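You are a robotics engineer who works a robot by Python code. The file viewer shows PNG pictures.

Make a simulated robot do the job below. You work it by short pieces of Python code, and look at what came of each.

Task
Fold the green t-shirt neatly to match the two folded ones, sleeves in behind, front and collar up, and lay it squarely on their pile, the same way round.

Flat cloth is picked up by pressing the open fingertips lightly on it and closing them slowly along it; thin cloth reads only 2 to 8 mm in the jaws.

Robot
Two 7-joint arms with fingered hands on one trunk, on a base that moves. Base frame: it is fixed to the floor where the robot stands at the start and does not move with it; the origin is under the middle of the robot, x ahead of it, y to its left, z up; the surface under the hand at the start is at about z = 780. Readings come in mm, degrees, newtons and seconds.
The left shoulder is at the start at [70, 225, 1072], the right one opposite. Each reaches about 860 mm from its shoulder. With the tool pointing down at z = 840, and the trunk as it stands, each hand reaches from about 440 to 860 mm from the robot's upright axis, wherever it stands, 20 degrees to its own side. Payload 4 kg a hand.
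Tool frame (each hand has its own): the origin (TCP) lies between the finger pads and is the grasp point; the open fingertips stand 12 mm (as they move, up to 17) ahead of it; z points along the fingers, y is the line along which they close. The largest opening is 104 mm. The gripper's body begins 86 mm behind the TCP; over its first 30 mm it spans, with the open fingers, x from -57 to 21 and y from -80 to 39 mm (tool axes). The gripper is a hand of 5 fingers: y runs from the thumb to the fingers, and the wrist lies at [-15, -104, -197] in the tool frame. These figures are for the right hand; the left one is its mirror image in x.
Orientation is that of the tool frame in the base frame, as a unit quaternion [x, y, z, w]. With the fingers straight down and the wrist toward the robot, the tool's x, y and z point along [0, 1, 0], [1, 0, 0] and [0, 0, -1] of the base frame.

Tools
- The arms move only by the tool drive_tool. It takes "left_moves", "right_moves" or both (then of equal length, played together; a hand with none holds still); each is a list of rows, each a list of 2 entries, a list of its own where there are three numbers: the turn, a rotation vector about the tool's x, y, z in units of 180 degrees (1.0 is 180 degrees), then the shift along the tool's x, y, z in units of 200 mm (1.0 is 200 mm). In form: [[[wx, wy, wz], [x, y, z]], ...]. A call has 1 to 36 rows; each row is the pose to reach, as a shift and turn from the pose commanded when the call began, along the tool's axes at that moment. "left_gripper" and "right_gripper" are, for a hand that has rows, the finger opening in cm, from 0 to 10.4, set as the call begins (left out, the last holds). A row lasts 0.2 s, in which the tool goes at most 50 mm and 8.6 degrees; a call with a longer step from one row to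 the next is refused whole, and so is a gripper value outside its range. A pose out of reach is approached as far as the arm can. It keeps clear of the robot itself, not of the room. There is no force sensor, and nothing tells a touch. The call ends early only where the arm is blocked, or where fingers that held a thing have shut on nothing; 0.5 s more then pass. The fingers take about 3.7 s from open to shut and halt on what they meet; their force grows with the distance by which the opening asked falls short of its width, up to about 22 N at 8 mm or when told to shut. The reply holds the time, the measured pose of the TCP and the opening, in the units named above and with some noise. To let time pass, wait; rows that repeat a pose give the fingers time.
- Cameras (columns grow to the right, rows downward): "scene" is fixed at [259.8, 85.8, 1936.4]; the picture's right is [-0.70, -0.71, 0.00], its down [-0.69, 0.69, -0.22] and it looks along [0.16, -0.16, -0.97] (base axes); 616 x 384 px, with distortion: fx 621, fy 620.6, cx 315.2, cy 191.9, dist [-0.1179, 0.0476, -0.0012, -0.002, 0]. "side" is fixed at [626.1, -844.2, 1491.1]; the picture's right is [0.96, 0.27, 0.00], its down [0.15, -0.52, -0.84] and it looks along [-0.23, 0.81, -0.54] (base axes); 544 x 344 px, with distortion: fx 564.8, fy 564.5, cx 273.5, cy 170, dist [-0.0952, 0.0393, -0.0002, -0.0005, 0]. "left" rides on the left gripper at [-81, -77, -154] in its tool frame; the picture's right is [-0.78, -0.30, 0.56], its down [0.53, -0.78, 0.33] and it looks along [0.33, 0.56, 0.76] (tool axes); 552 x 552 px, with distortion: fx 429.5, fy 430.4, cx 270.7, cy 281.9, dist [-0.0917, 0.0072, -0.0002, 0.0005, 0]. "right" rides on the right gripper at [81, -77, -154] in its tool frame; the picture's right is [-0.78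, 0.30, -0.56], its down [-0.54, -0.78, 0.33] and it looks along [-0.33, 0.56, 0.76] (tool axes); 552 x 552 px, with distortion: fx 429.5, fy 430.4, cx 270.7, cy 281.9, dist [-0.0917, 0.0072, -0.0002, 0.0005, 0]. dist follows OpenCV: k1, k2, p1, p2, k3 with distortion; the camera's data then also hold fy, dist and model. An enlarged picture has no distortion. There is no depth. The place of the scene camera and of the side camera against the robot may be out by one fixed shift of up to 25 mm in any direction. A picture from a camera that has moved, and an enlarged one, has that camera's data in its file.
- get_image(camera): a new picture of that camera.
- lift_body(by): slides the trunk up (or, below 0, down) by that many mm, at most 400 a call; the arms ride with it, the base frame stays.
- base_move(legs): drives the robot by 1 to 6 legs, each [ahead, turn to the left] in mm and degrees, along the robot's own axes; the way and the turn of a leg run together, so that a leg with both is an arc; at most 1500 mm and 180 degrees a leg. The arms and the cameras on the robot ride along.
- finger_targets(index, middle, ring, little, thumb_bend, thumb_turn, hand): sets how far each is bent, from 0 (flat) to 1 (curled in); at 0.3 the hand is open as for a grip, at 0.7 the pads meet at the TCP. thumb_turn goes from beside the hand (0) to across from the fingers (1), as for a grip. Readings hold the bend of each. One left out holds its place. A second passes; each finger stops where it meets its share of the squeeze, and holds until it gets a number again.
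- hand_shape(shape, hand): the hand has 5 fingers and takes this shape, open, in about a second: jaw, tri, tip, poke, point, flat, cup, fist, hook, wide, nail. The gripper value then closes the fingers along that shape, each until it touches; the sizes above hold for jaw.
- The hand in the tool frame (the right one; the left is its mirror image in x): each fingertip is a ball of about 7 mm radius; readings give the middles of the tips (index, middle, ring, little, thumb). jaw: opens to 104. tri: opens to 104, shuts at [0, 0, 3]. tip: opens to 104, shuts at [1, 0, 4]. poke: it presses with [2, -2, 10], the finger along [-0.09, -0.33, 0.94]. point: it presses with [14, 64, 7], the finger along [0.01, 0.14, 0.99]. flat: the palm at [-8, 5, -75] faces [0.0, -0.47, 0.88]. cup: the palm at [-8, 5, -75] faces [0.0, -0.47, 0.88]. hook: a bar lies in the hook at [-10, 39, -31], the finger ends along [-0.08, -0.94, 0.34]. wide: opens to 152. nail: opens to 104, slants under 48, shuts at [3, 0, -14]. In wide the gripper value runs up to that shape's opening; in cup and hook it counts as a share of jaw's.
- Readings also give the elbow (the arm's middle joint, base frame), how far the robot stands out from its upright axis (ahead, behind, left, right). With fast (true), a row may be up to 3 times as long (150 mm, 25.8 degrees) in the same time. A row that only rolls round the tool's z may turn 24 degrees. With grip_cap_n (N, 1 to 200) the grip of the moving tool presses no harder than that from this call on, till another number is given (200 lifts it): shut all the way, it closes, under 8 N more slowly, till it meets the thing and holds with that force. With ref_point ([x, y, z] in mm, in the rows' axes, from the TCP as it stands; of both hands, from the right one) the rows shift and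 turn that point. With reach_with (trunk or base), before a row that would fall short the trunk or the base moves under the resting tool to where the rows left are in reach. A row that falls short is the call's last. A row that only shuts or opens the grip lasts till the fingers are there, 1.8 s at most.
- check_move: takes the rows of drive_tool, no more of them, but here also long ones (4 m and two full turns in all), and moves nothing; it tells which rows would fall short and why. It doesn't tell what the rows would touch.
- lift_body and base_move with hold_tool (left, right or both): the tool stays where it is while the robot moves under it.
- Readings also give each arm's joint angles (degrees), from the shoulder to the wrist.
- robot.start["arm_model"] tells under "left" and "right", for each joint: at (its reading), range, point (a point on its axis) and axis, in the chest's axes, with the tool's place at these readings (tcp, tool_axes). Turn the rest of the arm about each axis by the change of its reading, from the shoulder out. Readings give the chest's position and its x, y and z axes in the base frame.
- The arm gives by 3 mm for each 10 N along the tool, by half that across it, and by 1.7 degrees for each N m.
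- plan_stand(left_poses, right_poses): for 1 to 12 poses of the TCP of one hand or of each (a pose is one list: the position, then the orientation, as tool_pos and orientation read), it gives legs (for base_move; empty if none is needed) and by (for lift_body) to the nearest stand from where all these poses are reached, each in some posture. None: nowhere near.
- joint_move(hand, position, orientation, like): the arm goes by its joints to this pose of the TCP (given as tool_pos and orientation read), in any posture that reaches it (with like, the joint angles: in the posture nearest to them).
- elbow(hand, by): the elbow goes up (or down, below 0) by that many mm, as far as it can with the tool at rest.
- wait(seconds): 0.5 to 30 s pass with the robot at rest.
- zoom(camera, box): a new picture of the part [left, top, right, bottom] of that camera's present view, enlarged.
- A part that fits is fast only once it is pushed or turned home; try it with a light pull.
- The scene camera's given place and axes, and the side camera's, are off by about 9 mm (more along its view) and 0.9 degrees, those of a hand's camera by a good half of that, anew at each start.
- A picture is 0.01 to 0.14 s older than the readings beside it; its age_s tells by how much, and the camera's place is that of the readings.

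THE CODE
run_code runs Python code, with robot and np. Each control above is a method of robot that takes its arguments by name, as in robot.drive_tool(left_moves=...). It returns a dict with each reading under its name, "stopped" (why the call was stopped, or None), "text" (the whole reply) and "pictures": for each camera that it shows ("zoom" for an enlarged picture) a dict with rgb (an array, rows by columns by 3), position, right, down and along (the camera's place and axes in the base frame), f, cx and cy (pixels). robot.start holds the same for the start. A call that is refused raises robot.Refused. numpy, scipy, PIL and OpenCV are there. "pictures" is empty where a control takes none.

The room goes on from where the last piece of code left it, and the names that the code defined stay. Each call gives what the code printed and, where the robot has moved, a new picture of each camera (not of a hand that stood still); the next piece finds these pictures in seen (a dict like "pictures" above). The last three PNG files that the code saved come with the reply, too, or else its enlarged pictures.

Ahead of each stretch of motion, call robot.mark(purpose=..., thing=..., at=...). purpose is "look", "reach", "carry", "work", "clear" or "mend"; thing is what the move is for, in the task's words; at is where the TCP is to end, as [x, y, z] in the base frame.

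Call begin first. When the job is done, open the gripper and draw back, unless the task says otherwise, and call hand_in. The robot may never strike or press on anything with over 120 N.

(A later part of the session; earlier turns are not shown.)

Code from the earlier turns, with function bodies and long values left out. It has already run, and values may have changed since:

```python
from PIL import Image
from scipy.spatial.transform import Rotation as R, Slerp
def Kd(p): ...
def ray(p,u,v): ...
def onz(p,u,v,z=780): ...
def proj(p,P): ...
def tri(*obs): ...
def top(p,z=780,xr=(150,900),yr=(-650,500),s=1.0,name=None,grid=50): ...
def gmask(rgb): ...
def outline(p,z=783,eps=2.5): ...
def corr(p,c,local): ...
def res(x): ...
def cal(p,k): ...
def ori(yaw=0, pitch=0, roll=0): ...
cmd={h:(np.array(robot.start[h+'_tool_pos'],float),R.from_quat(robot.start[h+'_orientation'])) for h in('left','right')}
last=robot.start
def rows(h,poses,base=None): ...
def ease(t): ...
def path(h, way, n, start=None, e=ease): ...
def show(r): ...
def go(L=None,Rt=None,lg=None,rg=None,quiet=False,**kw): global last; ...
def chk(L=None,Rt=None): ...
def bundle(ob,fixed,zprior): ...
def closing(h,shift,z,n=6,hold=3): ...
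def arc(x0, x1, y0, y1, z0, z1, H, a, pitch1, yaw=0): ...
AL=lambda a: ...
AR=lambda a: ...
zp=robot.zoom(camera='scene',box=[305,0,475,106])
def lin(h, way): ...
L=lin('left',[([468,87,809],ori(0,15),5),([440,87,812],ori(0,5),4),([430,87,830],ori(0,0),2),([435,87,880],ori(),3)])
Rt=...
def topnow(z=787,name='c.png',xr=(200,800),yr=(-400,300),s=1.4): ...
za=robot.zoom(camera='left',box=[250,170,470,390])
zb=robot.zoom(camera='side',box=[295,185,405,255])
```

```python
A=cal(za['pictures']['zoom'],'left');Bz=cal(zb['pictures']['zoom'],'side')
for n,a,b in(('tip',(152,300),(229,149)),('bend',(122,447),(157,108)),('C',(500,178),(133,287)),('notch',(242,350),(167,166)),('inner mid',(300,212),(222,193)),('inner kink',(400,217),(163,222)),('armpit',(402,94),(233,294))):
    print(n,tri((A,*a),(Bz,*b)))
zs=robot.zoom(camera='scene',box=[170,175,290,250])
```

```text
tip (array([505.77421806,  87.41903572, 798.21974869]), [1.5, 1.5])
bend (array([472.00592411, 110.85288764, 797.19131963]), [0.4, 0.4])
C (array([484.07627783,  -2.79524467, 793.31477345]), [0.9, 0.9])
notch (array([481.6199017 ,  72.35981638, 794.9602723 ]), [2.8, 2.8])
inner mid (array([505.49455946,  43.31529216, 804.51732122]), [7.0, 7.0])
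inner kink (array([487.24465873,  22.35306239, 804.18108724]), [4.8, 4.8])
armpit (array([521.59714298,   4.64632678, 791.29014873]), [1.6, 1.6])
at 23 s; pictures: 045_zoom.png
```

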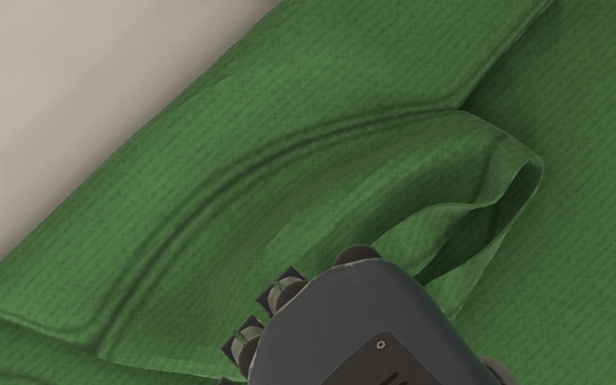

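```python
robot.mark(purpose='mend',thing='turned-back tip of the far sleeve',at=[430,78,812])
L=path('left',[([500,72,845],ori(0,-15)),([508,70,812],ori(0,-20))],7)
st=L[-1]
L+=[(np.array(p,float),ori(0,-20)) for p in ([504,70,807],[496,70,806.5],[487,71,806.5],[478,72,807],[468,73,807.5],[458,74,808],[447,75,809],[436,77,810],[425,79,812])]
L+=path('left',[([415,84,830],ori(0,-14)),([435,87,880],ori())],6,start=L[-1])
r=go(L)
za=robot.zoom(camera='left',box=[230,170,470,410]);zb=robot.zoom(camera='side',box=[285,180,405,256])
```

```text
t 28.2 stopped None
left [434.7  87.2 879.9] err [-0.3  0.2 -0.1] [0.2 0.1 0.2] w 30.6 joints [83.2, 37.4, -81.9, 133.8, 51.7, -99.1, 90.9]
   tips tool [[-5.8, 22.4, 3.7], [11.0, 21.5, 4.1], [28.6, 22.5, -0.2], [42.1, 24.9, -13.0], [0.2, -23.7, 2.5]] 
   tips base [[457.1, 81.5, 876.1], [456.2, 98.3, 875.8], [457.1, 115.9, 880.2], [459.5, 129.3, 893.0], [411.0, 87.3, 877.4]]
right [ 525.3 -255.   880.1] err [0.3 0.  0.1] [ 0.2 -0.2 -0.1] w 30.9 joints [89.4, 64.8, -88.3, 120.4, 58.6, -71.0, 61.0]
   tips tool [[5.6, 21.5, 4.0], [-10.1, 21.6, 3.9], [-27.9, 21.9, -0.1], [-43.3, 25.4, -11.9], [0.4, -23.0, 3.0]] 
   tips base [[546.8, -249.4, 876.2], [546.9, -265.1, 876.2], [547.2, -282.9, 880.2], [550.6, -298.4, 891.9], [502.3, -254.6, 877.0]]
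at 28 s; pictures: scene, side, 047_zoom.png, 048_zoom.png
```

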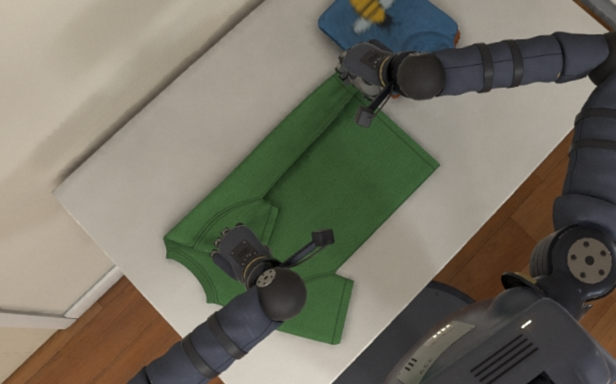

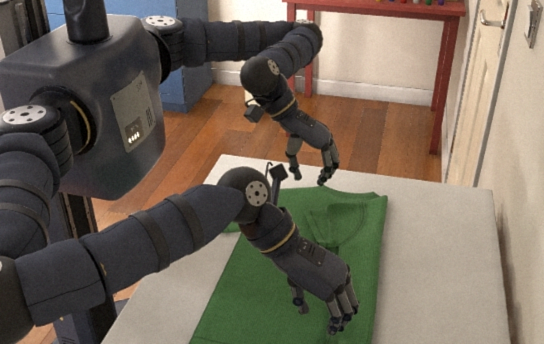

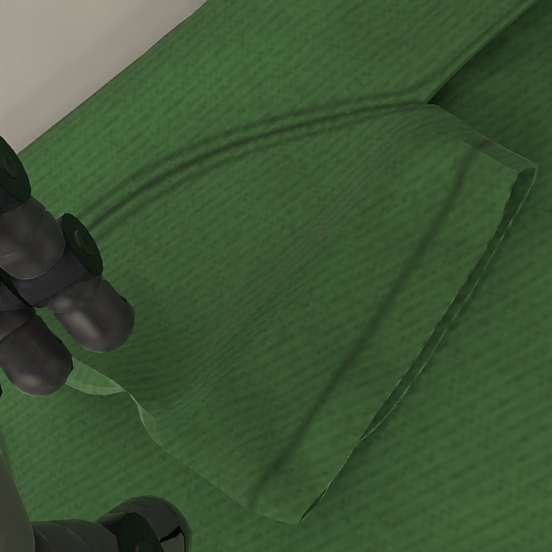

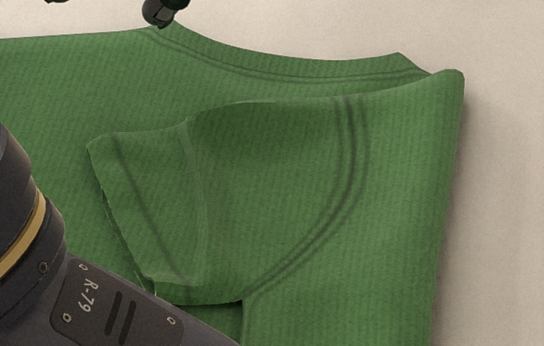

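```python
AM=robot.start['arm_model']
def fk(h,q,jac=False):
    m=AM[h];Rm=np.eye(3);t=np.zeros(3);ax=[];pt=[]
    for i in range(7):
        a=np.array(m['axis'][i]);p=np.array(m['point'][i])
        ax.append(Rm@a);pt.append(Rm@p+t)
        Ri=R.from_rotvec(a/np.linalg.norm(a)*np.radians(q[i]-m['at'][i])).as_matrix()
        t=Rm@(p-Ri@p)+t;Rm=Rm@Ri
    P=Rm@np.array(m['tcp'])+t;M=Rm@np.array(m['tool_axes']).T
    if jac: return P,M,np.array(ax),np.array(pt)
    return P,M
print(fk('left',last['left_joint angles'])[0]+last['chest position'],last['left_tool_pos'])
def ik(h,P,Rt,q0,it=60):
    lo,hi=np.array(AM[h]['range']).T;q=np.array(q0,float);Mt=Rt.as_matrix();mid=(lo+hi)/2;hw=(hi-lo)/2
    for k in range(it):
        p,M,ax,pt=fk(h,q,True)
        e=np.r_[P-p,200*R.from_matrix(Mt@M.T).as_rotvec()]
        J=np.r_[np.cross(ax,p-pt).T,200*ax.T]
        Ji=J.T@np.linalg.inv(J@J.T+100*np.eye(6))
        u=(q-mid)/hw;g=-0.25*np.sign(u)*np.abs(u)**7*(k<it-12)
        dq=Ji@e+(np.eye(7)-Ji@J)@g
        dq*=min(1,0.25/max(np.abs(dq).max(),1e-9))
        q=np.clip(q+np.degrees(dq),lo+1,hi-1)
    p,M,ax,pt=fk(h,q,True)
    err=np.linalg.norm(np.r_[P-p,200*R.from_matrix(Mt@M.T).as_rotvec()])
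    return q,err,min(np.minimum(q-lo,hi-q)),pt[3]
def tochest(pose,st,zc=1072):
    Rz=R.from_euler('z',st[2],degrees=True)
    return Rz.inv().apply(np.array(pose[0],float)-[st[0],st[1],zc]),Rz.inv()*pose[1]
def study(h,seq,zc=1072):
    q=np.array(last[h+'_joint angles']);out=[]
    for pose,st in seq:
        P,Rt=tochest(pose,st,zc);q,e,m,el=ik(h,P,Rt,q);out.append((round(e),round(m),q.round().astype(int).tolist(),el.round().astype(int).tolist()))
    return out
for st in [(-30,0,0),(0,-100,10),(-30,-200,25),(0,-200,15)]:
  for (xl,xr) in((425,580),(580,425)):
    print('stand',st,'left x',xl)
    for h,x,yw,pt in(('left',xl,-90,0),('right',xr,90,20)):
        o=study(h,[(([x,160,793],ori(yw)),st),(([x,210,820],ori(yw)),st),(([x,10,980],ori(yw,pt/2)),st),(([x,-190,815],ori(yw,pt)),st)])
        print('  ',h,[(a[0],a[1]) for a in o],o[0][2],o[-1][2])
```

```text
[434.55413396  87.25024293 879.72346581] [434.7, 87.2, 879.9]
stand (-30, 0, 0) left x 425
   left [(0, 36), (0, 37), (0, 41), (0, 25)] [70, 57, -79, 108, 104, -60, -47] [75, 2, -82, 82, 82, -59, -13]
   right [(0, 11), (81, 1), (306, 1), (524, 1)] [78, -12, -76, 31, 99, -65, -56] [106, -22, -73, 3, 103, -114, -171]
stand (-30, 0, 0) left x 580
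   left [(0, 41), (0, 34), (0, 33), (0, 2)] [72, 34, -71, 65, 106, -74, -66] [81, -21, -74, 17, 100, -67, -60]
   right [(0, 30), (0, 21), (0, 39), (0, 42)] [76, 7, -87, 86, 84, -54, -14] [38, 58, -40, 102, 117, -69, -66]
stand (0, -100, 10) left x 425
   left [(0, 43), (0, 38), (0, 37), (0, 30)] [69, 55, -77, 101, 110, -69, -62] [74, 7, -83, 93, 85, -61, -18]
   right [(0, 16), (41, 1), (0, 45), (0, 46)] [77, -7, -78, 41, 94, -59, -40] [47, 47, -42, 84, 110, -69, -63]
stand (0, -100, 10) left x 580
   left [(0, 33), (0, 27), (0, 29), (0, 12)] [74, 29, -72, 55, 109, -82, -78] [78, -11, -77, 43, 100, -68, -53]
   right [(0, 27), (0, 18), (0, 31), (0, 23)] [76, 4, -88, 85, 76, -53, 1] [40, 71, -53, 121, 115, -45, -55]
stand (-30, -200, 25) left x 425
   left [(0, 30), (0, 25), (0, 28), (0, 23)] [74, 31, -76, 66, 112, -85, -83] [75, 0, -81, 79, 97, -66, -41]
   right [(0, 12), (31, 10), (0, 47), (0, 54)] [80, -11, -72, 15, 95, -59, -49] [41, 57, -39, 90, 110, -58, -56]
stand (-30, -200, 25) left x 580
   left [(48, 15), (59, 15), (24, 13), (67, 1)] [81, 3, -76, 17, 111, -89, -102] [81, -22, -72, 17, 102, -76, -76]
   right [(0, 30), (0, 20), (0, 35), (0, 19)] [77, 7, -85, 73, 76, -52, 2] [47, 79, -65, 125, 108, -29, -41]
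stand (0, -200, 15) left x 425
   left [(0, 36), (0, 29), (0, 31), (0, 39)] [70, 53, -74, 86, 114, -79, -78] [73, 16, -81, 98, 91, -63, -29]
   right [(75, 1), (127, 1), (319, 1), (555, 1)] [81, -22, -73, 3, 98, -58, -55] [111, -22, -76, 3, 100, -114, -171]
stand (0, -200, 15) left x 580
   left [(0, 22), (8, 1), (235, 1), (300, 1)] [79, 17, -71, 24, 108, -93, -100] [106, -22, -68, 3, 103, -99, -128]
   right [(0, 15), (0, 4), (0, 40), (0, 20)] [77, -8, -86, 66, 77, -53, -2] [55, 65, -71, 124, 97, -35, -32]
at 28 s; pictures: none, as the robot has not moved
```

```python
robot.mark(purpose='reach',thing='near sleeve and near hem corner of the green t-shirt',at=[250,87,793])
def sync(r):
    global last
    last=r
    for h in cmd: cmd[h]=(np.array(r[h+'_tool_pos'],float),R.from_quat(r[h+'_orientation']))
r=robot.base_move(legs=[[-180,0]]);sync(r);print(r['text'])
topnow();
```

```text
clock: 30.2
left_tool_pos: [254.3, 87.6, 879.7]
left_orientation: [0.706, 0.708, -0.001, -0.002]
left_gripper_width: 30.6
left_shape: jaw
left_bend: [0.58, 0.59, 0.58, 0.59, 0.58, 1.0]
left_fingertips: [[-5.8, 22.4, 3.7], [11.0, 21.5, 4.1], [28.6, 22.5, -0.2], [42.1, 24.9, -13.0], [0.2, -23.7, 2.5]]
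left_joint angles: [83.2, 37.4, -81.8, 133.8, 51.7, -99.1, 90.8]
left_elbow: [161.0, 410.0, 1042.0]
right_tool_pos: [344.9, -254.6, 879.7]
right_orientation: [0.708, 0.707, 0.002, -0.001]
right_gripper_width: 30.9
right_shape: jaw
right_bend: [0.59, 0.59, 0.59, 0.58, 0.58, 1.0]
right_fingertips: [[5.6, 21.5, 4.0], [-10.1, 21.6, 3.9], [-27.9, 21.9, -0.1], [-43.3, 25.4, -11.9], [0.4, -23.0, 3.0]]
right_joint angles: [89.4, 64.8, -88.3, 120.5, 58.6, -71.0, 61.0]
right_elbow: [48.0, -515.0, 1071.0]
trunk travel left (down, up): [-567.0, 373.0]
robot x, y, heading: [-180.1, 2.1, 0.2]
stands out: [580.0, 270.0, 480.0, 580.0]
chest position: [-180.2, 0.0, 1071.7]
chest axes: [[1.0, 0.0011, -0.0008], [-0.0011, 1.0, 0.0001], [0.0008, -0.0001, 1.0]]
at 30 s; pictures: scene, right, left, side, c.png
```

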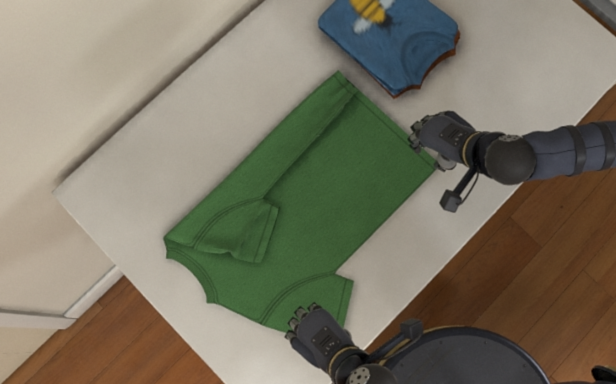

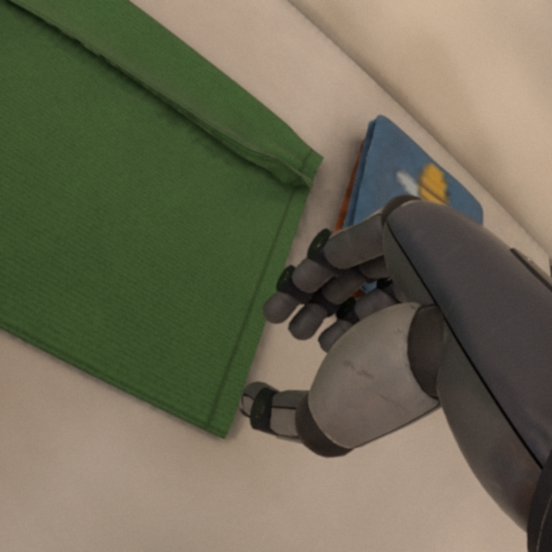

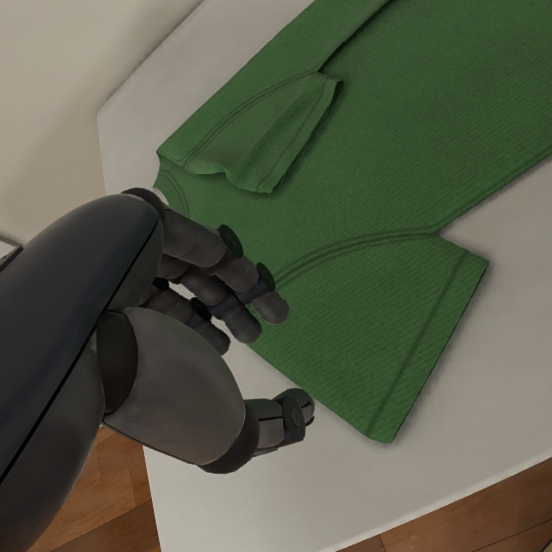

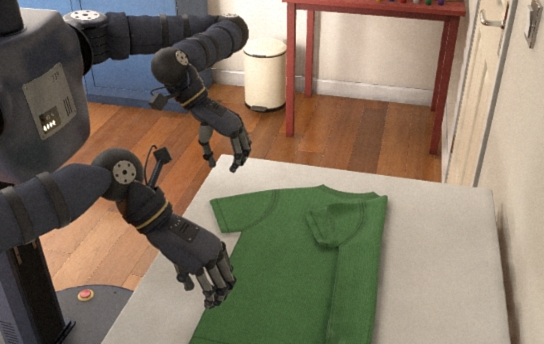

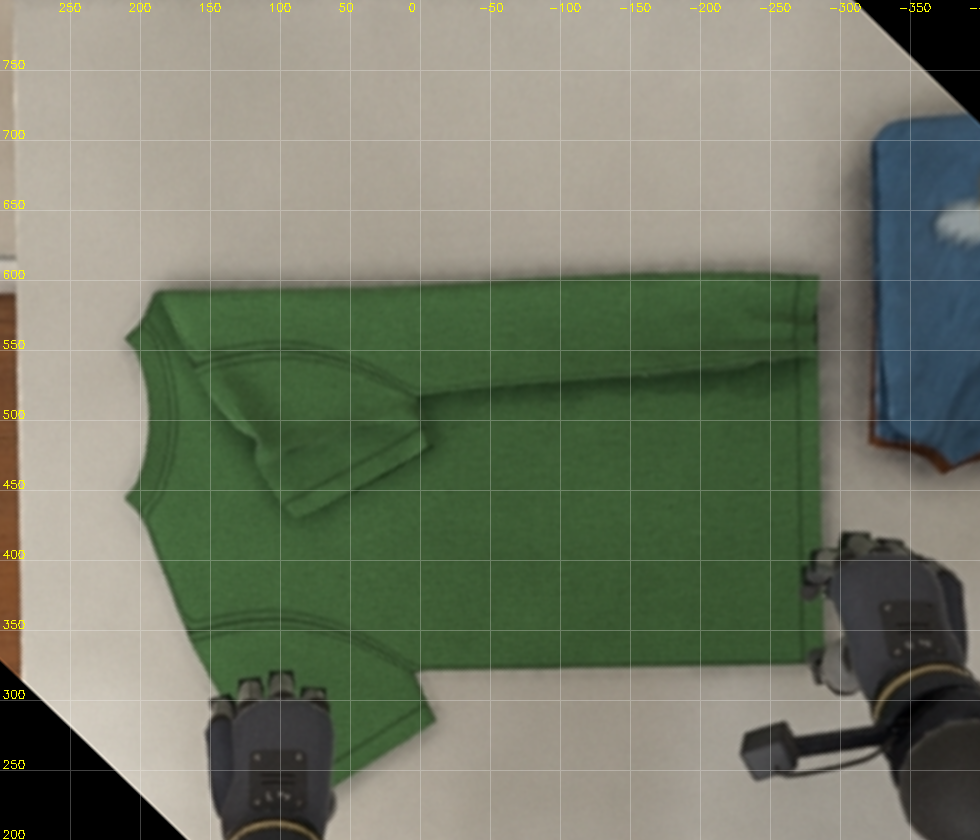

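```python
P3={k:robot.get_image(camera=k)['pictures'][k] for k in ('left','right','scene')}
Lc,Rc=cal(P3['left'],'left'),cal(P3['right'],'right')
top(Lc,z=785,xr=(190,640),yr=(-100,250),s=2,name='a.png',grid=25);top(Rc,z=785,xr=(290,740),yr=(-400,-50),s=2,name='b.png',grid=25)
for n,(u,v) in {'H':(390,442),'H2':(372,438),'G':(488,261),'F':(438,235),'sh':(158,151),'farD':(271,193),'farB':(319,71)}.items(): print(n,onz(Lc,u,v,786).round(1))
for n,(u,v) in {'E':(226,437),'edge':(5,330),'farhem':(323,157)}.items(): print(n,onz(Rc,u,v,784).round(1))
```

```text
H [217.9  83.1 786. ]
H2 [224.  92. 786.]
G [282.1 -14.  786. ]
F [3.137e+02 6.000e-01 7.860e+02]
sh [597.5 192.5 786. ]
farD [431.1  89.  786. ]
farB [517.6   1.6 786. ]
E [ 326.5 -289.9  784. ]
edge [ 322.3 -147.7  784. ]
farhem [ 612.7 -287.2  784. ]
at 30 s; pictures: a.png, b.png
```

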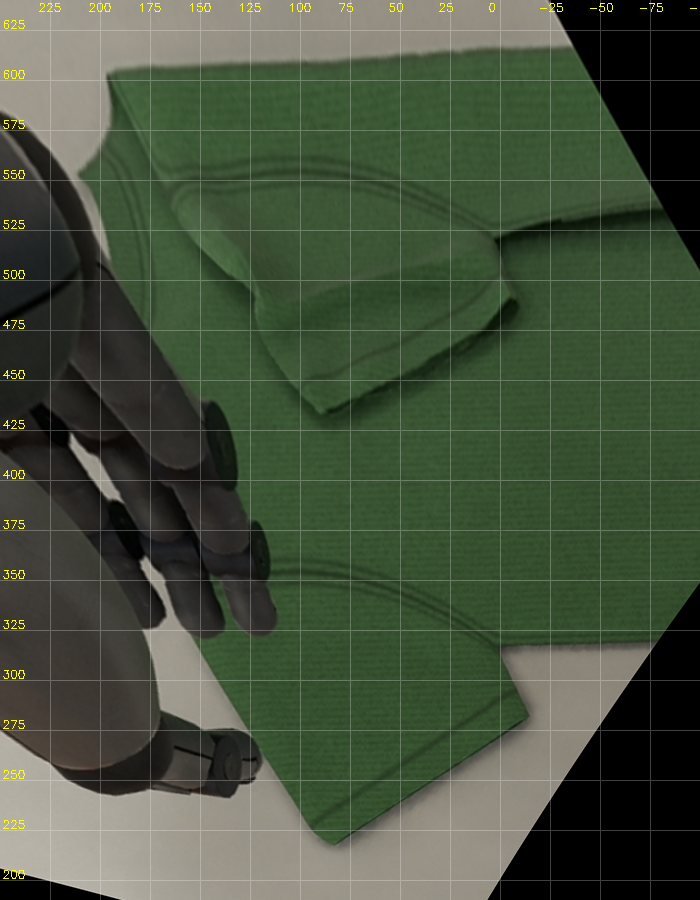

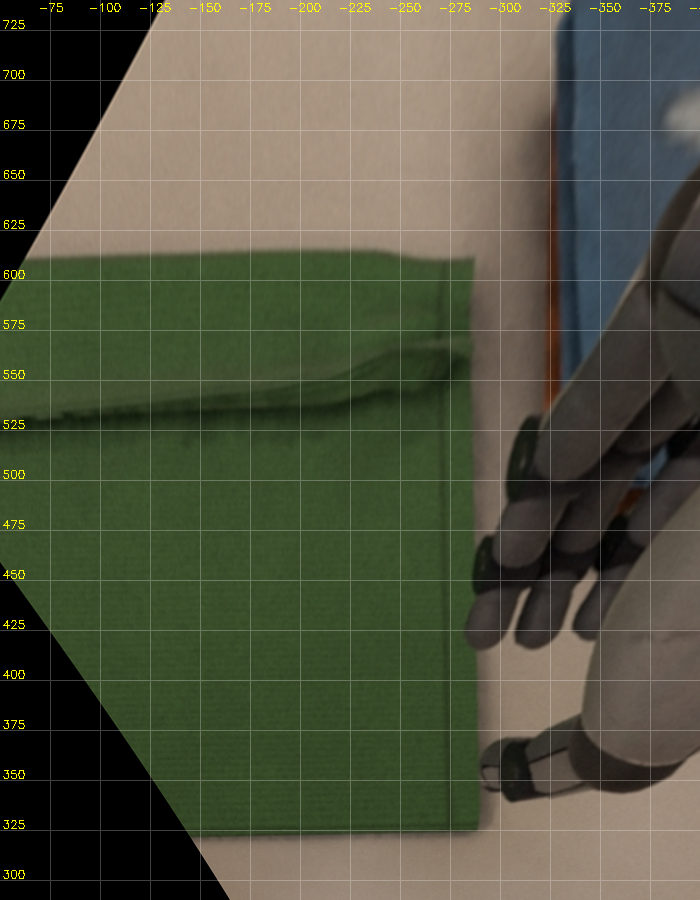

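```python
r=go(path('left',[([250,86,793],ori())],7),path('right',[([352,-259,792.7],ori())],7))
za=robot.zoom(camera='left',box=[180,260,380,460]);zb=robot.zoom(camera='right',box=[190,260,390,460])
```

```text
t 32.1 stopped None
left [249.9  86.  793.9] err [-0.1  0.   0.9] [ 0.2 -0.   0.2] w 30.6 joints [73.7, 37.6, -91.3, 132.1, 36.0, -93.3, 93.6]
   tips tool [[-5.8, 22.4, 3.7], [11.0, 21.5, 4.1], [28.6, 22.5, -0.2], [42.1, 24.9, -13.0], [0.2, -23.7, 2.5]] 
   tips base [[272.3, 80.3, 790.2], [271.4, 97.1, 789.8], [272.3, 114.7, 794.2], [274.7, 128.1, 807.0], [226.2, 86.1, 791.4]]
right [ 351.5 -258.9  793.7] err [-0.5  0.1  1. ] [ 0.2 -0.2 -0.1] w 30.9 joints [78.7, 63.5, -91.9, 116.8, 46.3, -62.1, 65.3]
   tips tool [[5.6, 21.5, 4.0], [-10.1, 21.6, 3.9], [-27.9, 21.9, -0.1], [-43.3, 25.4, -11.9], [0.4, -23.0, 3.0]] 
   tips base [[373.0, -253.3, 789.8], [373.1, -269.0, 789.8], [373.4, -286.8, 793.8], [376.8, -302.3, 805.5], [328.5, -258.5, 790.6]]
at 32 s; pictures: scene, right, left, side, 057_zoom.png, 058_zoom.png
```

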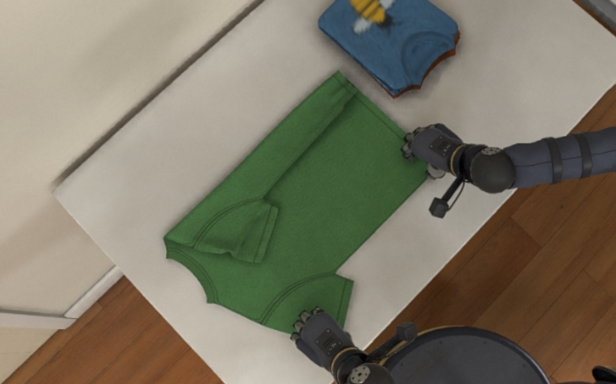

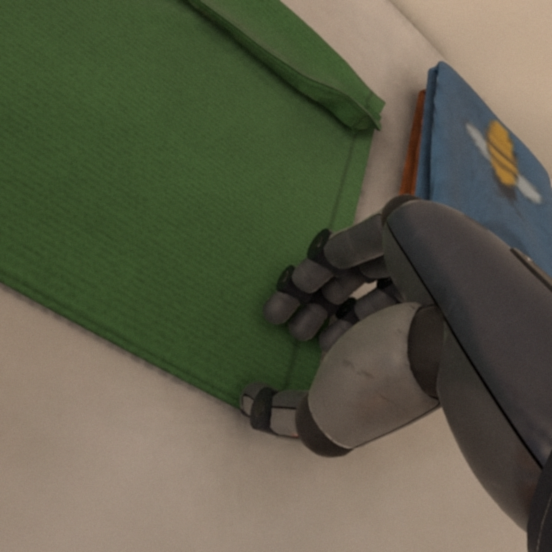

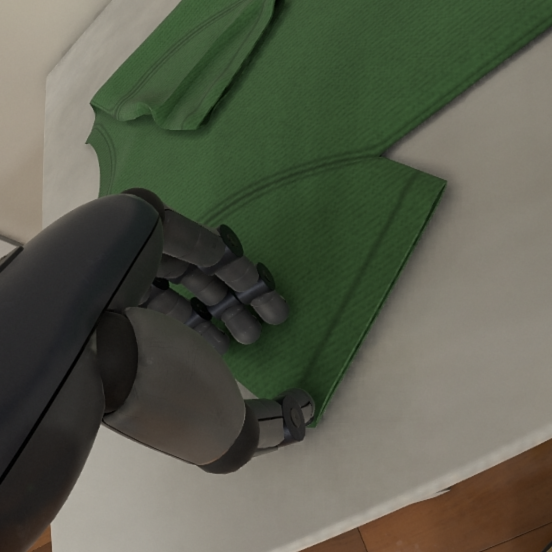

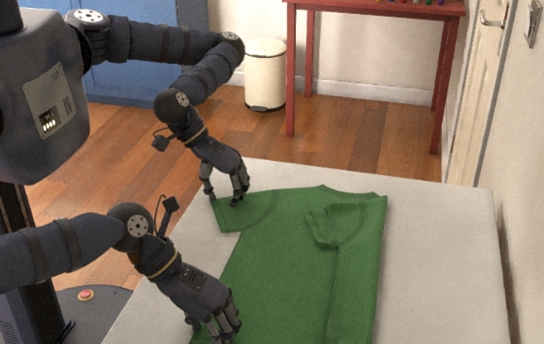

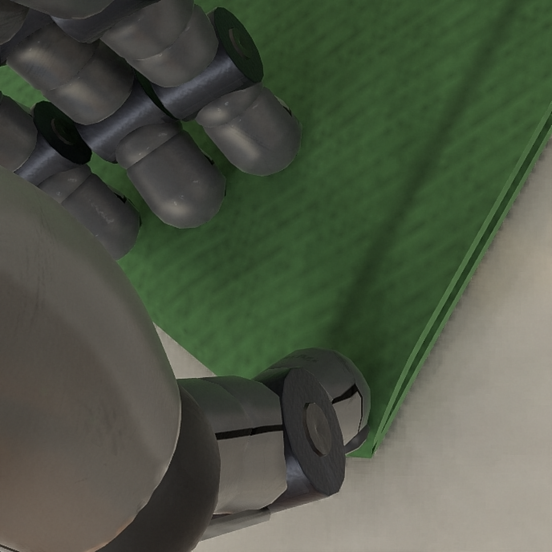

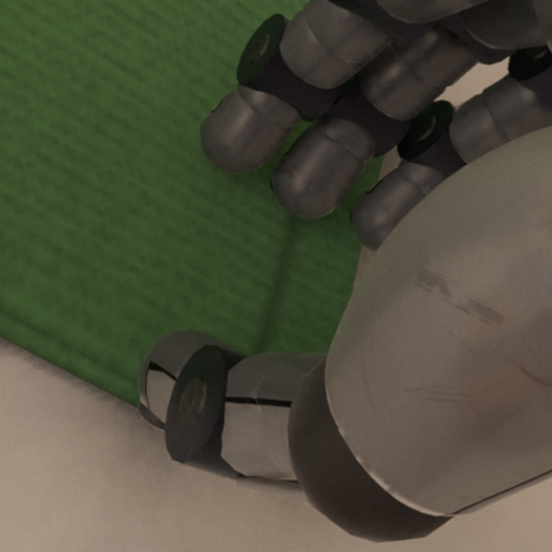

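```python
robot.mark(purpose='work',thing='fold the near side and sleeve of the green t-shirt in',at=[510,86,814])
L=[(p,ori(0,1.5)) for p,_ in closing('left',(15,0),792.7,n=5,hold=3)];Rt=[(p,ori(0,1.2)) for p,_ in closing('right',(15,0),792.5,n=5,hold=3)]
r=go(L,Rt,lg=0,rg=0)
AL=lambda a:arc(265,510,86,86,794,814,94,a,0)
AR=lambda a:arc(367,421,-259,-259,794,811,20,a,0)
n=8;T=[0.35*ease((i+1)/n) for i in range(n)]
r=go([AL(a) for a in T],[AR(a) for a in T])
```

```text
t 34.1 stopped None
left [264.7  85.9 794.5] err [-0.3 -0.1  1.8] [ 0.1 -0.   0.3] w 0.0 joints [73.8, 37.5, -91.2, 130.3, 34.5, -91.9, 92.4]
   tips tool [[-7.3, 3.6, 5.3], [12.9, 2.1, 4.5], [27.8, 0.0, 0.8], [41.8, 1.3, -13.0], [1.2, -7.3, 4.1]] 
   tips base [[268.5, 78.6, 789.3], [266.8, 98.8, 790.1], [264.6, 113.7, 793.7], [265.4, 127.7, 807.6], [257.5, 87.1, 790.2]]
right [ 366.8 -258.5  794.3] err [-0.2  0.5  1.8] [-0.2 -0.1 -0. ] w 0.0 joints [78.5, 61.9, -91.6, 114.3, 45.7, -61.3, 64.6]
   tips tool [[6.6, 3.9, 5.1], [-10.5, 2.8, 4.1], [-28.0, 0.2, -0.4], [-41.6, 1.7, -13.6], [0.0, -8.3, 3.9]] 
   tips base [[370.8, -251.9, 789.3], [369.7, -269.0, 790.3], [367.0, -286.5, 794.8], [368.2, -300.1, 808.1], [358.6, -258.5, 790.2]]
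t 36.2 stopped None
left [331.4  85.6 884. ] err [-0.5 -0.4  0.8] [0.2 0.  0.2] w 0.0 joints [84.0, 35.8, -81.4, 118.9, 51.5, -91.1, 80.1]
   tips tool [[-6.0, 3.8, 5.3], [12.7, 0.8, 4.1], [27.8, 0.0, 0.8], [41.8, 1.3, -13.0], [1.2, -7.3, 4.1]] 
   tips base [[335.2, 79.6, 878.7], [332.2, 98.3, 879.9], [331.3, 113.4, 883.3], [332.6, 127.4, 897.1], [324.1, 86.8, 879.9]]
right [ 381.3 -258.7  817.1] err [-0.4  0.3  0.6] [-0.1  0.1  0. ] w 0.0 joints [82.9, 60.3, -91.6, 111.2, 52.0, -63.0, 60.7]
   tips tool [[5.8, 4.5, 4.9], [-11.3, 4.0, 4.2], [-28.0, 0.2, -0.4], [-41.6, 1.7, -13.6], [-0.6, -6.2, 3.8]] 
   tips base [[385.8, -252.9, 812.2], [385.3, -270.0, 812.9], [381.5, -286.7, 817.5], [383.0, -300.3, 830.8], [375.1, -259.3, 813.3]]
at 36 s; pictures: scene, right, left, side
```

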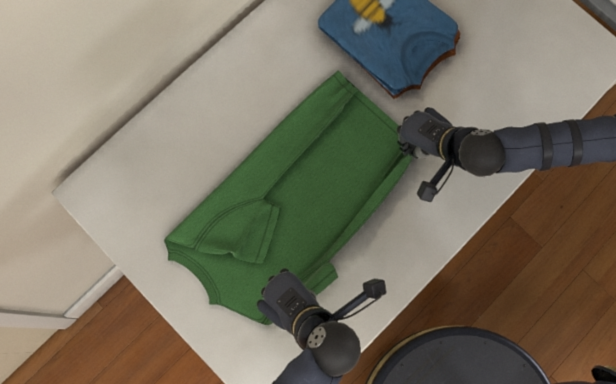

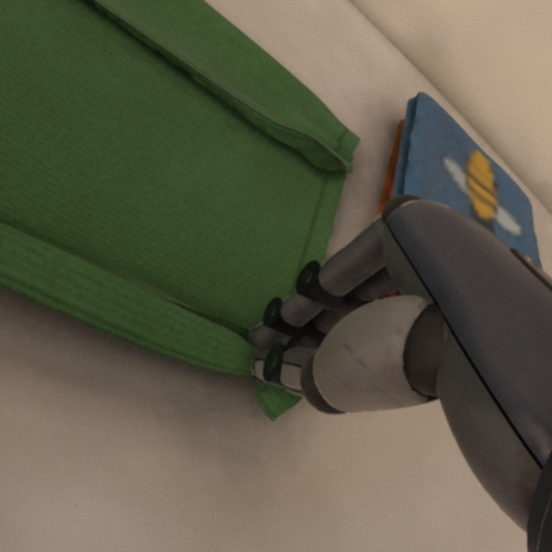

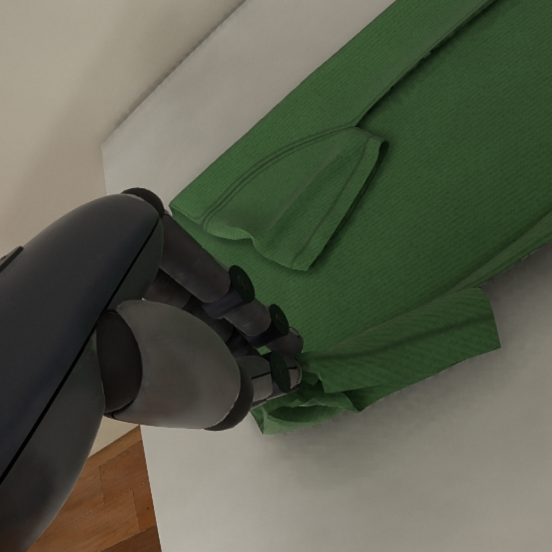

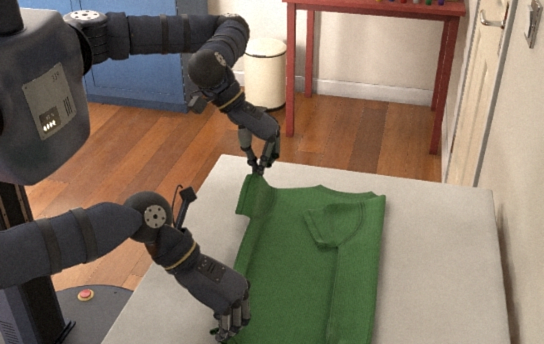

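```python
AL=lambda a:arc(265,508,86,86,794,816,94,a,0)
AR=lambda a:arc(367,420,-259,-259,794,811,20,a,0)
n=13;T=[0.35+0.65*ease((i+1)/n) for i in range(n)]
r=go([AL(a) for a in T],[AR(a) for a in T])
za=robot.zoom(camera='left',box=[200,230,480,510]);Image.fromarray(za['pictures']['zoom']['rgb']).save('a.png')
zb=robot.zoom(camera='right',box=[100,230,380,510]);Image.fromarray(zb['pictures']['zoom']['rgb']).save('b.png')
topnow();
```

```text
t 39.6 stopped None
left [507.5  86.5 816.5] err [-0.5  0.5  0.5] [ 0.1 -0.1  0.3] w 0.0 joints [79.5, 22.4, -83.4, 75.1, 49.1, -68.5, 58.3]
   tips tool [[-6.0, 3.8, 5.3], [12.7, 0.8, 4.1], [27.8, 0.0, 0.8], [41.8, 1.3, -13.0], [1.2, -7.3, 4.1]] 
   tips base [[511.3, 80.5, 811.2], [508.2, 99.2, 812.4], [507.3, 114.3, 815.7], [508.5, 128.3, 829.6], [500.2, 87.7, 812.4]]
right [ 419.5 -258.6  811.4] err [-0.5  0.4  0.4] [-0.1  0.1  0. ] w 0.0 joints [82.2, 55.5, -90.9, 102.2, 53.7, -60.6, 56.8]
   tips tool [[5.8, 4.5, 4.9], [-11.3, 4.0, 4.2], [-28.0, 0.2, -0.4], [-41.6, 1.7, -13.6], [-0.6, -6.2, 3.8]] 
   tips base [[424.0, -252.8, 806.5], [423.5, -269.9, 807.2], [419.7, -286.6, 811.8], [421.2, -300.2, 825.1], [413.3, -259.2, 807.6]]
at 40 s; pictures: scene, right, left, side, a.png, b.png, c.png
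```

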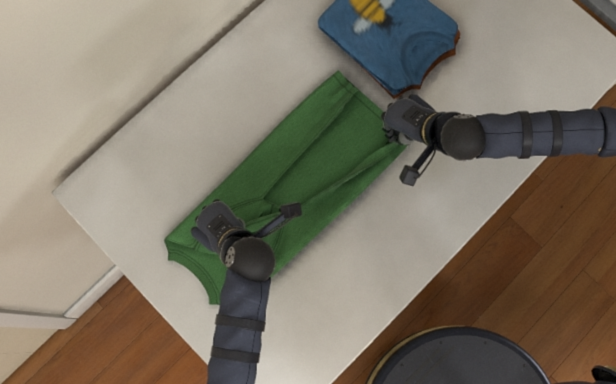

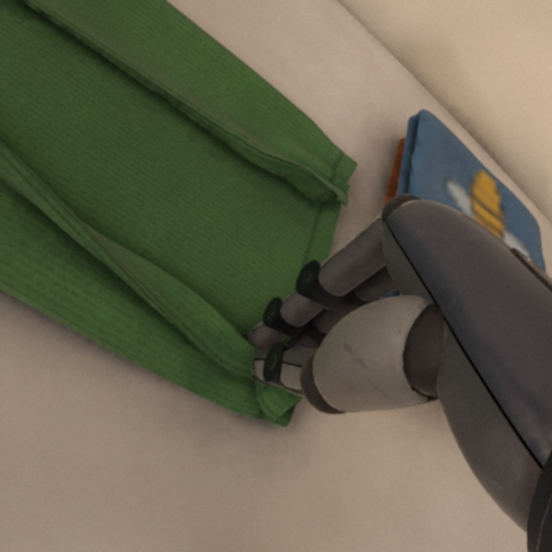

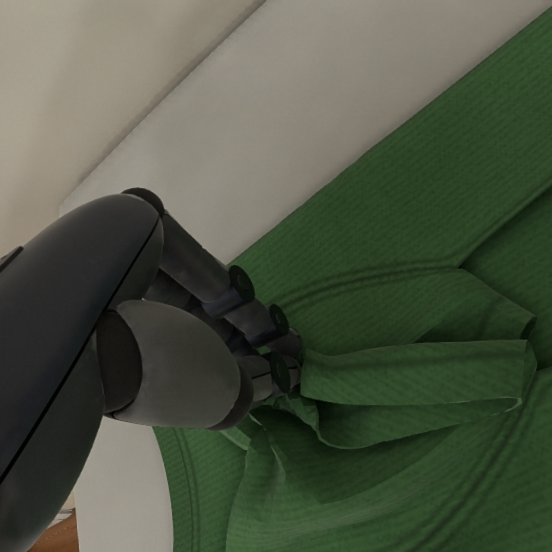

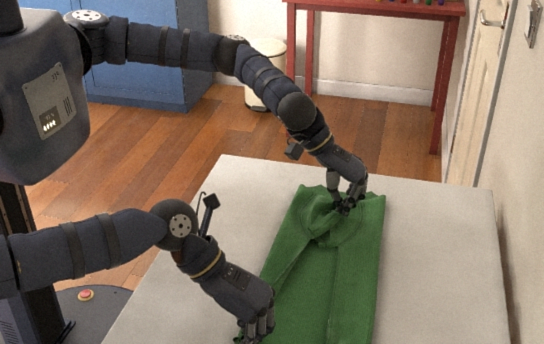

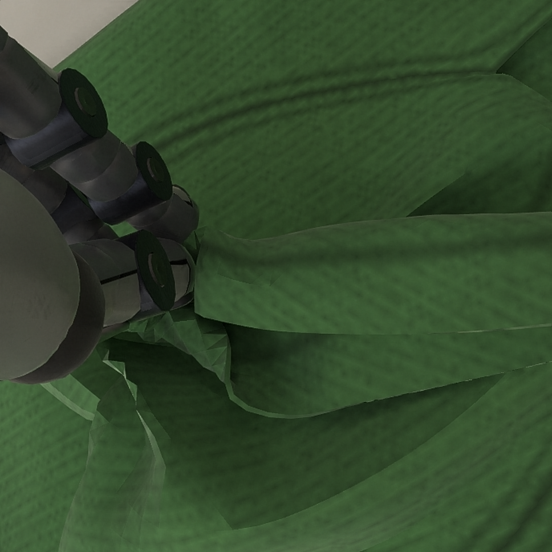

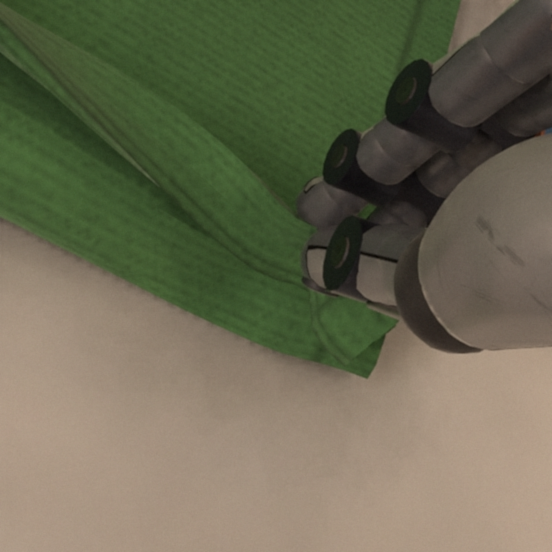

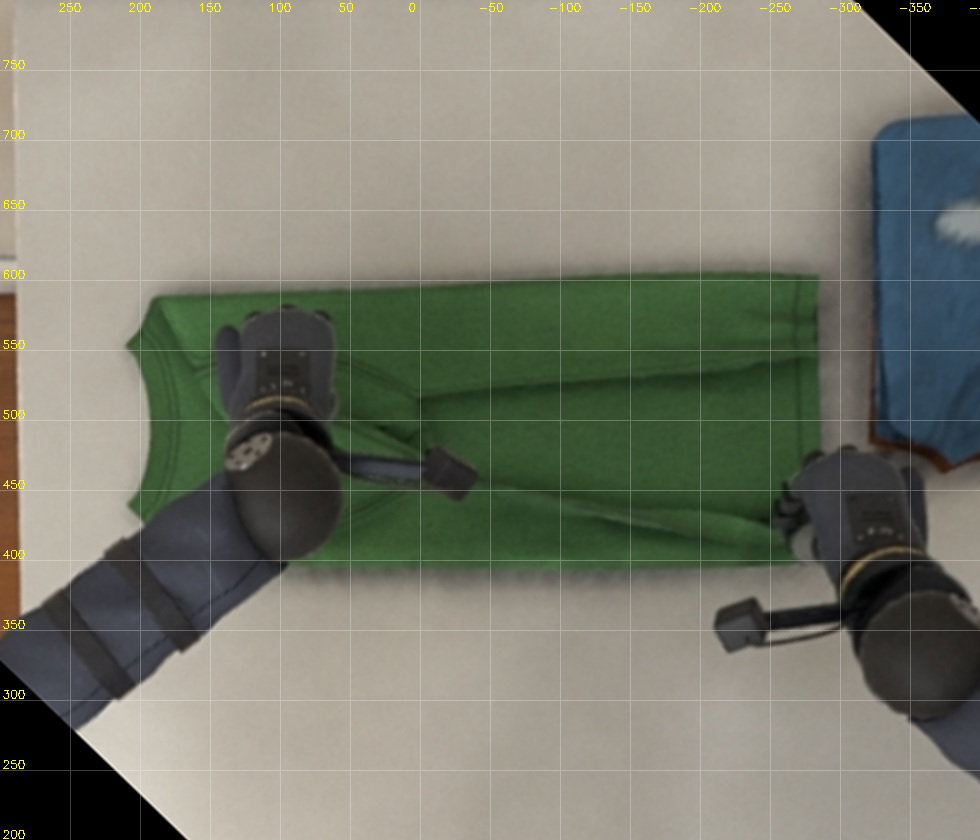

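```python
A=cal(za['pictures']['zoom'],'left');Bq=cal(zb['pictures']['zoom'],'right')
for z in (795,803,810):
    print(z,[onz(A,u,v,z)[:2].round().tolist() for u,v in((198,315),(300,332),(280,417),(232,395),(300,236))],[onz(Bq,u,v,z)[:2].round().tolist() for u,v in((300,280),(200,230),(350,365),(368,377),(250,170))])
zs=robot.zoom(camera='side',box=[280,175,400,251])
```

```text
795 [[494.0, 89.0], [479.0, 67.0], [465.0, 79.0], [473.0, 88.0], [499.0, 58.0]] [[410.0, -259.0], [409.0, -230.0], [398.0, -279.0], [397.0, -285.0], [429.0, -235.0]]
803 [[491.0, 85.0], [477.0, 64.0], [463.0, 75.0], [471.0, 84.0], [496.0, 55.0]] [[407.0, -255.0], [405.0, -227.0], [395.0, -275.0], [394.0, -280.0], [425.0, -233.0]]
810 [[488.0, 82.0], [475.0, 62.0], [462.0, 73.0], [470.0, 81.0], [493.0, 53.0]] [[404.0, -251.0], [402.0, -225.0], [392.0, -270.0], [392.0, -276.0], [421.0, -230.0]]
at 42 s; pictures: 068_zoom.png
```

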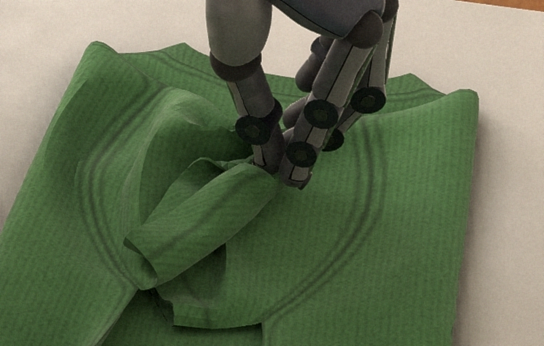

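```python
robot.mark(purpose='clear',thing='near side of the green t-shirt, smoothing its edge',at=[580,90,900])
o=ori(0,20)
L=lin('left',[([506,85,821],ori(0,6),3),([495,77,829],o,7),([489,74,815.5],o,3),([540,76,815.5],o,6),([585,82,817],o,5),([592,86,840],ori(0,16),2),([585,95,900],ori(0,5),3)])
Rt=lin('right',[([421,-259,815],ori(0,6),3),([416,-262,822],o,7),([412,-263,811.5],o,3),([450,-263,809],o,6),([490,-263,809],o,5),([500,-258,832],ori(0,16),2),([490,-230,900],ori(0,5),3)])
chk(L,Rt)
r=go(L,Rt,lg=58,rg=40)
topnow();zs=robot.zoom(camera='side',box=[230,170,430,344]);Image.fromarray(zs['pictures']['zoom']['rgb']).save('d.png')
```

```text
every row is in reach
left fingertips at the last pose, as now bent (base frame): [[589.0, 90.0, 896.0], [586.0, 109.0, 897.0], [584.0, 124.0, 901.0], [585.0, 138.0, 913.0], [578.0, 96.0, 896.0]]
right fingertips at the last pose, as now bent (base frame): [[495.0, -223.0, 896.0], [494.0, -241.0, 897.0], [489.0, -258.0, 901.0], [490.0, -272.0, 914.0], [484.0, -230.0, 896.0]]
t 48.3 stopped None
left [584.2  95.3 901.6] err [-0.8  0.3  1.6] [ 0.  -0.2  0. ] w 57.6 joints [88.7, 15.2, -83.0, 55.3, 56.4, -63.1, 45.7]
   tips tool [[-6.2, 36.4, 3.7], [11.6, 35.5, 4.3], [26.8, 36.5, 0.2], [42.4, 38.1, -12.3], [-0.5, -36.5, 3.4]] 
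   tips base [[620.8, 89.1, 901.2], [619.9, 106.9, 900.5], [620.6, 122.1, 904.7], [621.0, 137.7, 917.3], [548.2, 94.8, 894.9]]
right [ 489.2 -229.5  901. ] err [-0.8  0.5  1. ] [ 0.  -0.4  0. ] w 39.0 joints [92.1, 46.1, -89.8, 90.7, 59.3, -62.8, 52.3]
   tips tool [[6.2, 26.7, 4.3], [-10.8, 26.9, 4.3], [-26.8, 27.3, 1.0], [-42.8, 29.6, -11.7], [0.3, -27.6, 2.9]] 
   tips base [[516.2, -223.3, 899.2], [516.4, -240.3, 899.2], [516.5, -256.3, 902.6], [517.6, -272.3, 915.4], [462.0, -229.2, 895.5]]
at 48 s; pictures: scene, right, left, side, c.png, d.png
```

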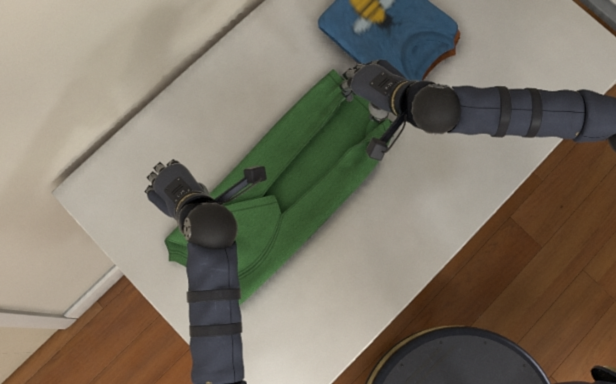

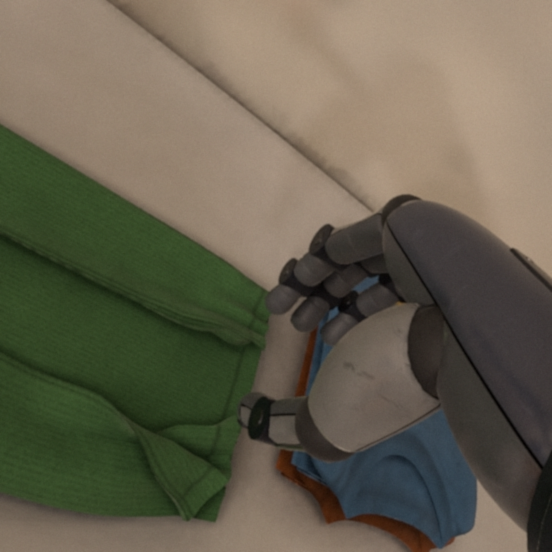

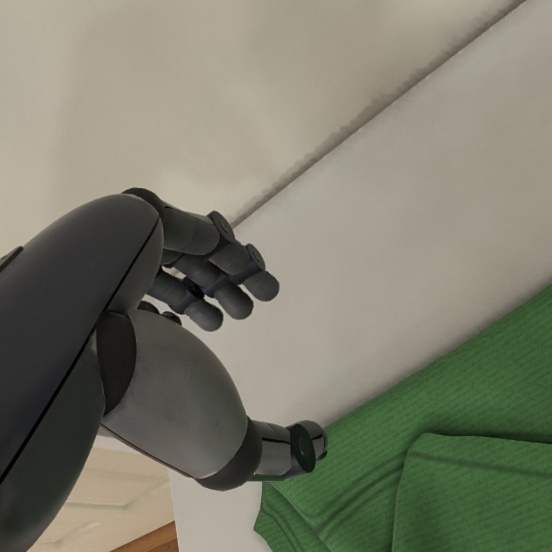

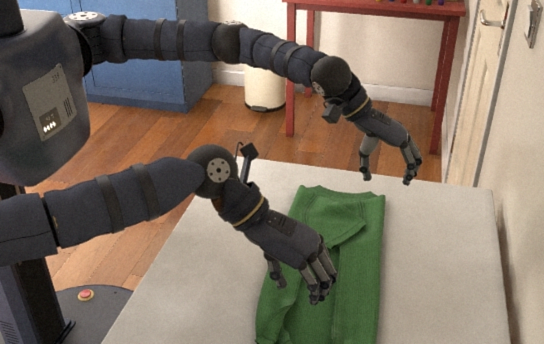

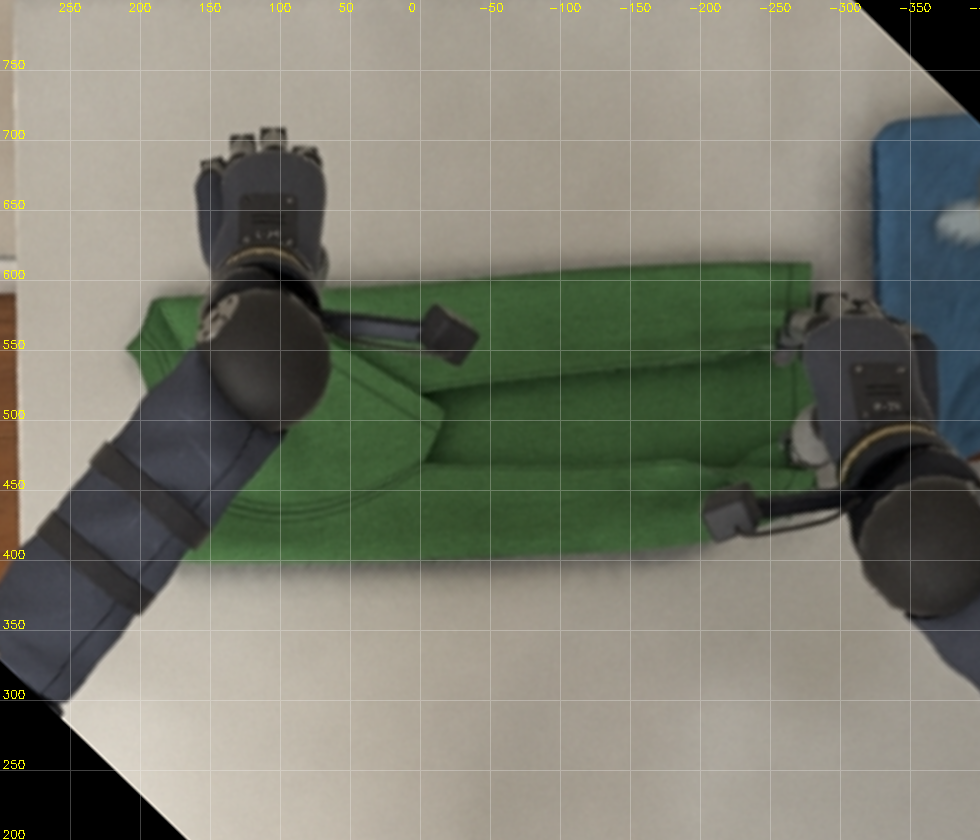

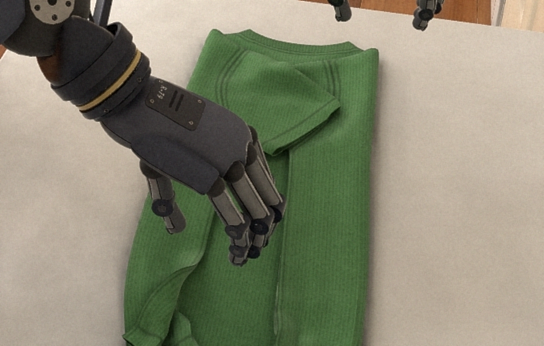

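```python
zb=robot.zoom(camera='right',box=[80,340,292,552]);Image.fromarray(zb['pictures']['zoom']['rgb']).save('a.png')
zs=robot.zoom(camera='side',box=[240,270,356,344]);Image.fromarray(zs['pictures']['zoom']['rgb']).save('b.png')
Rc=cal(robot.get_image(camera='right')['pictures']['right'],'right')
top(Rc,z=790,xr=(380,640),yr=(-330,-100),s=3,name='c.png',grid=25);
```

```text
at 48 s; pictures: a.png, b.png, c.png
```

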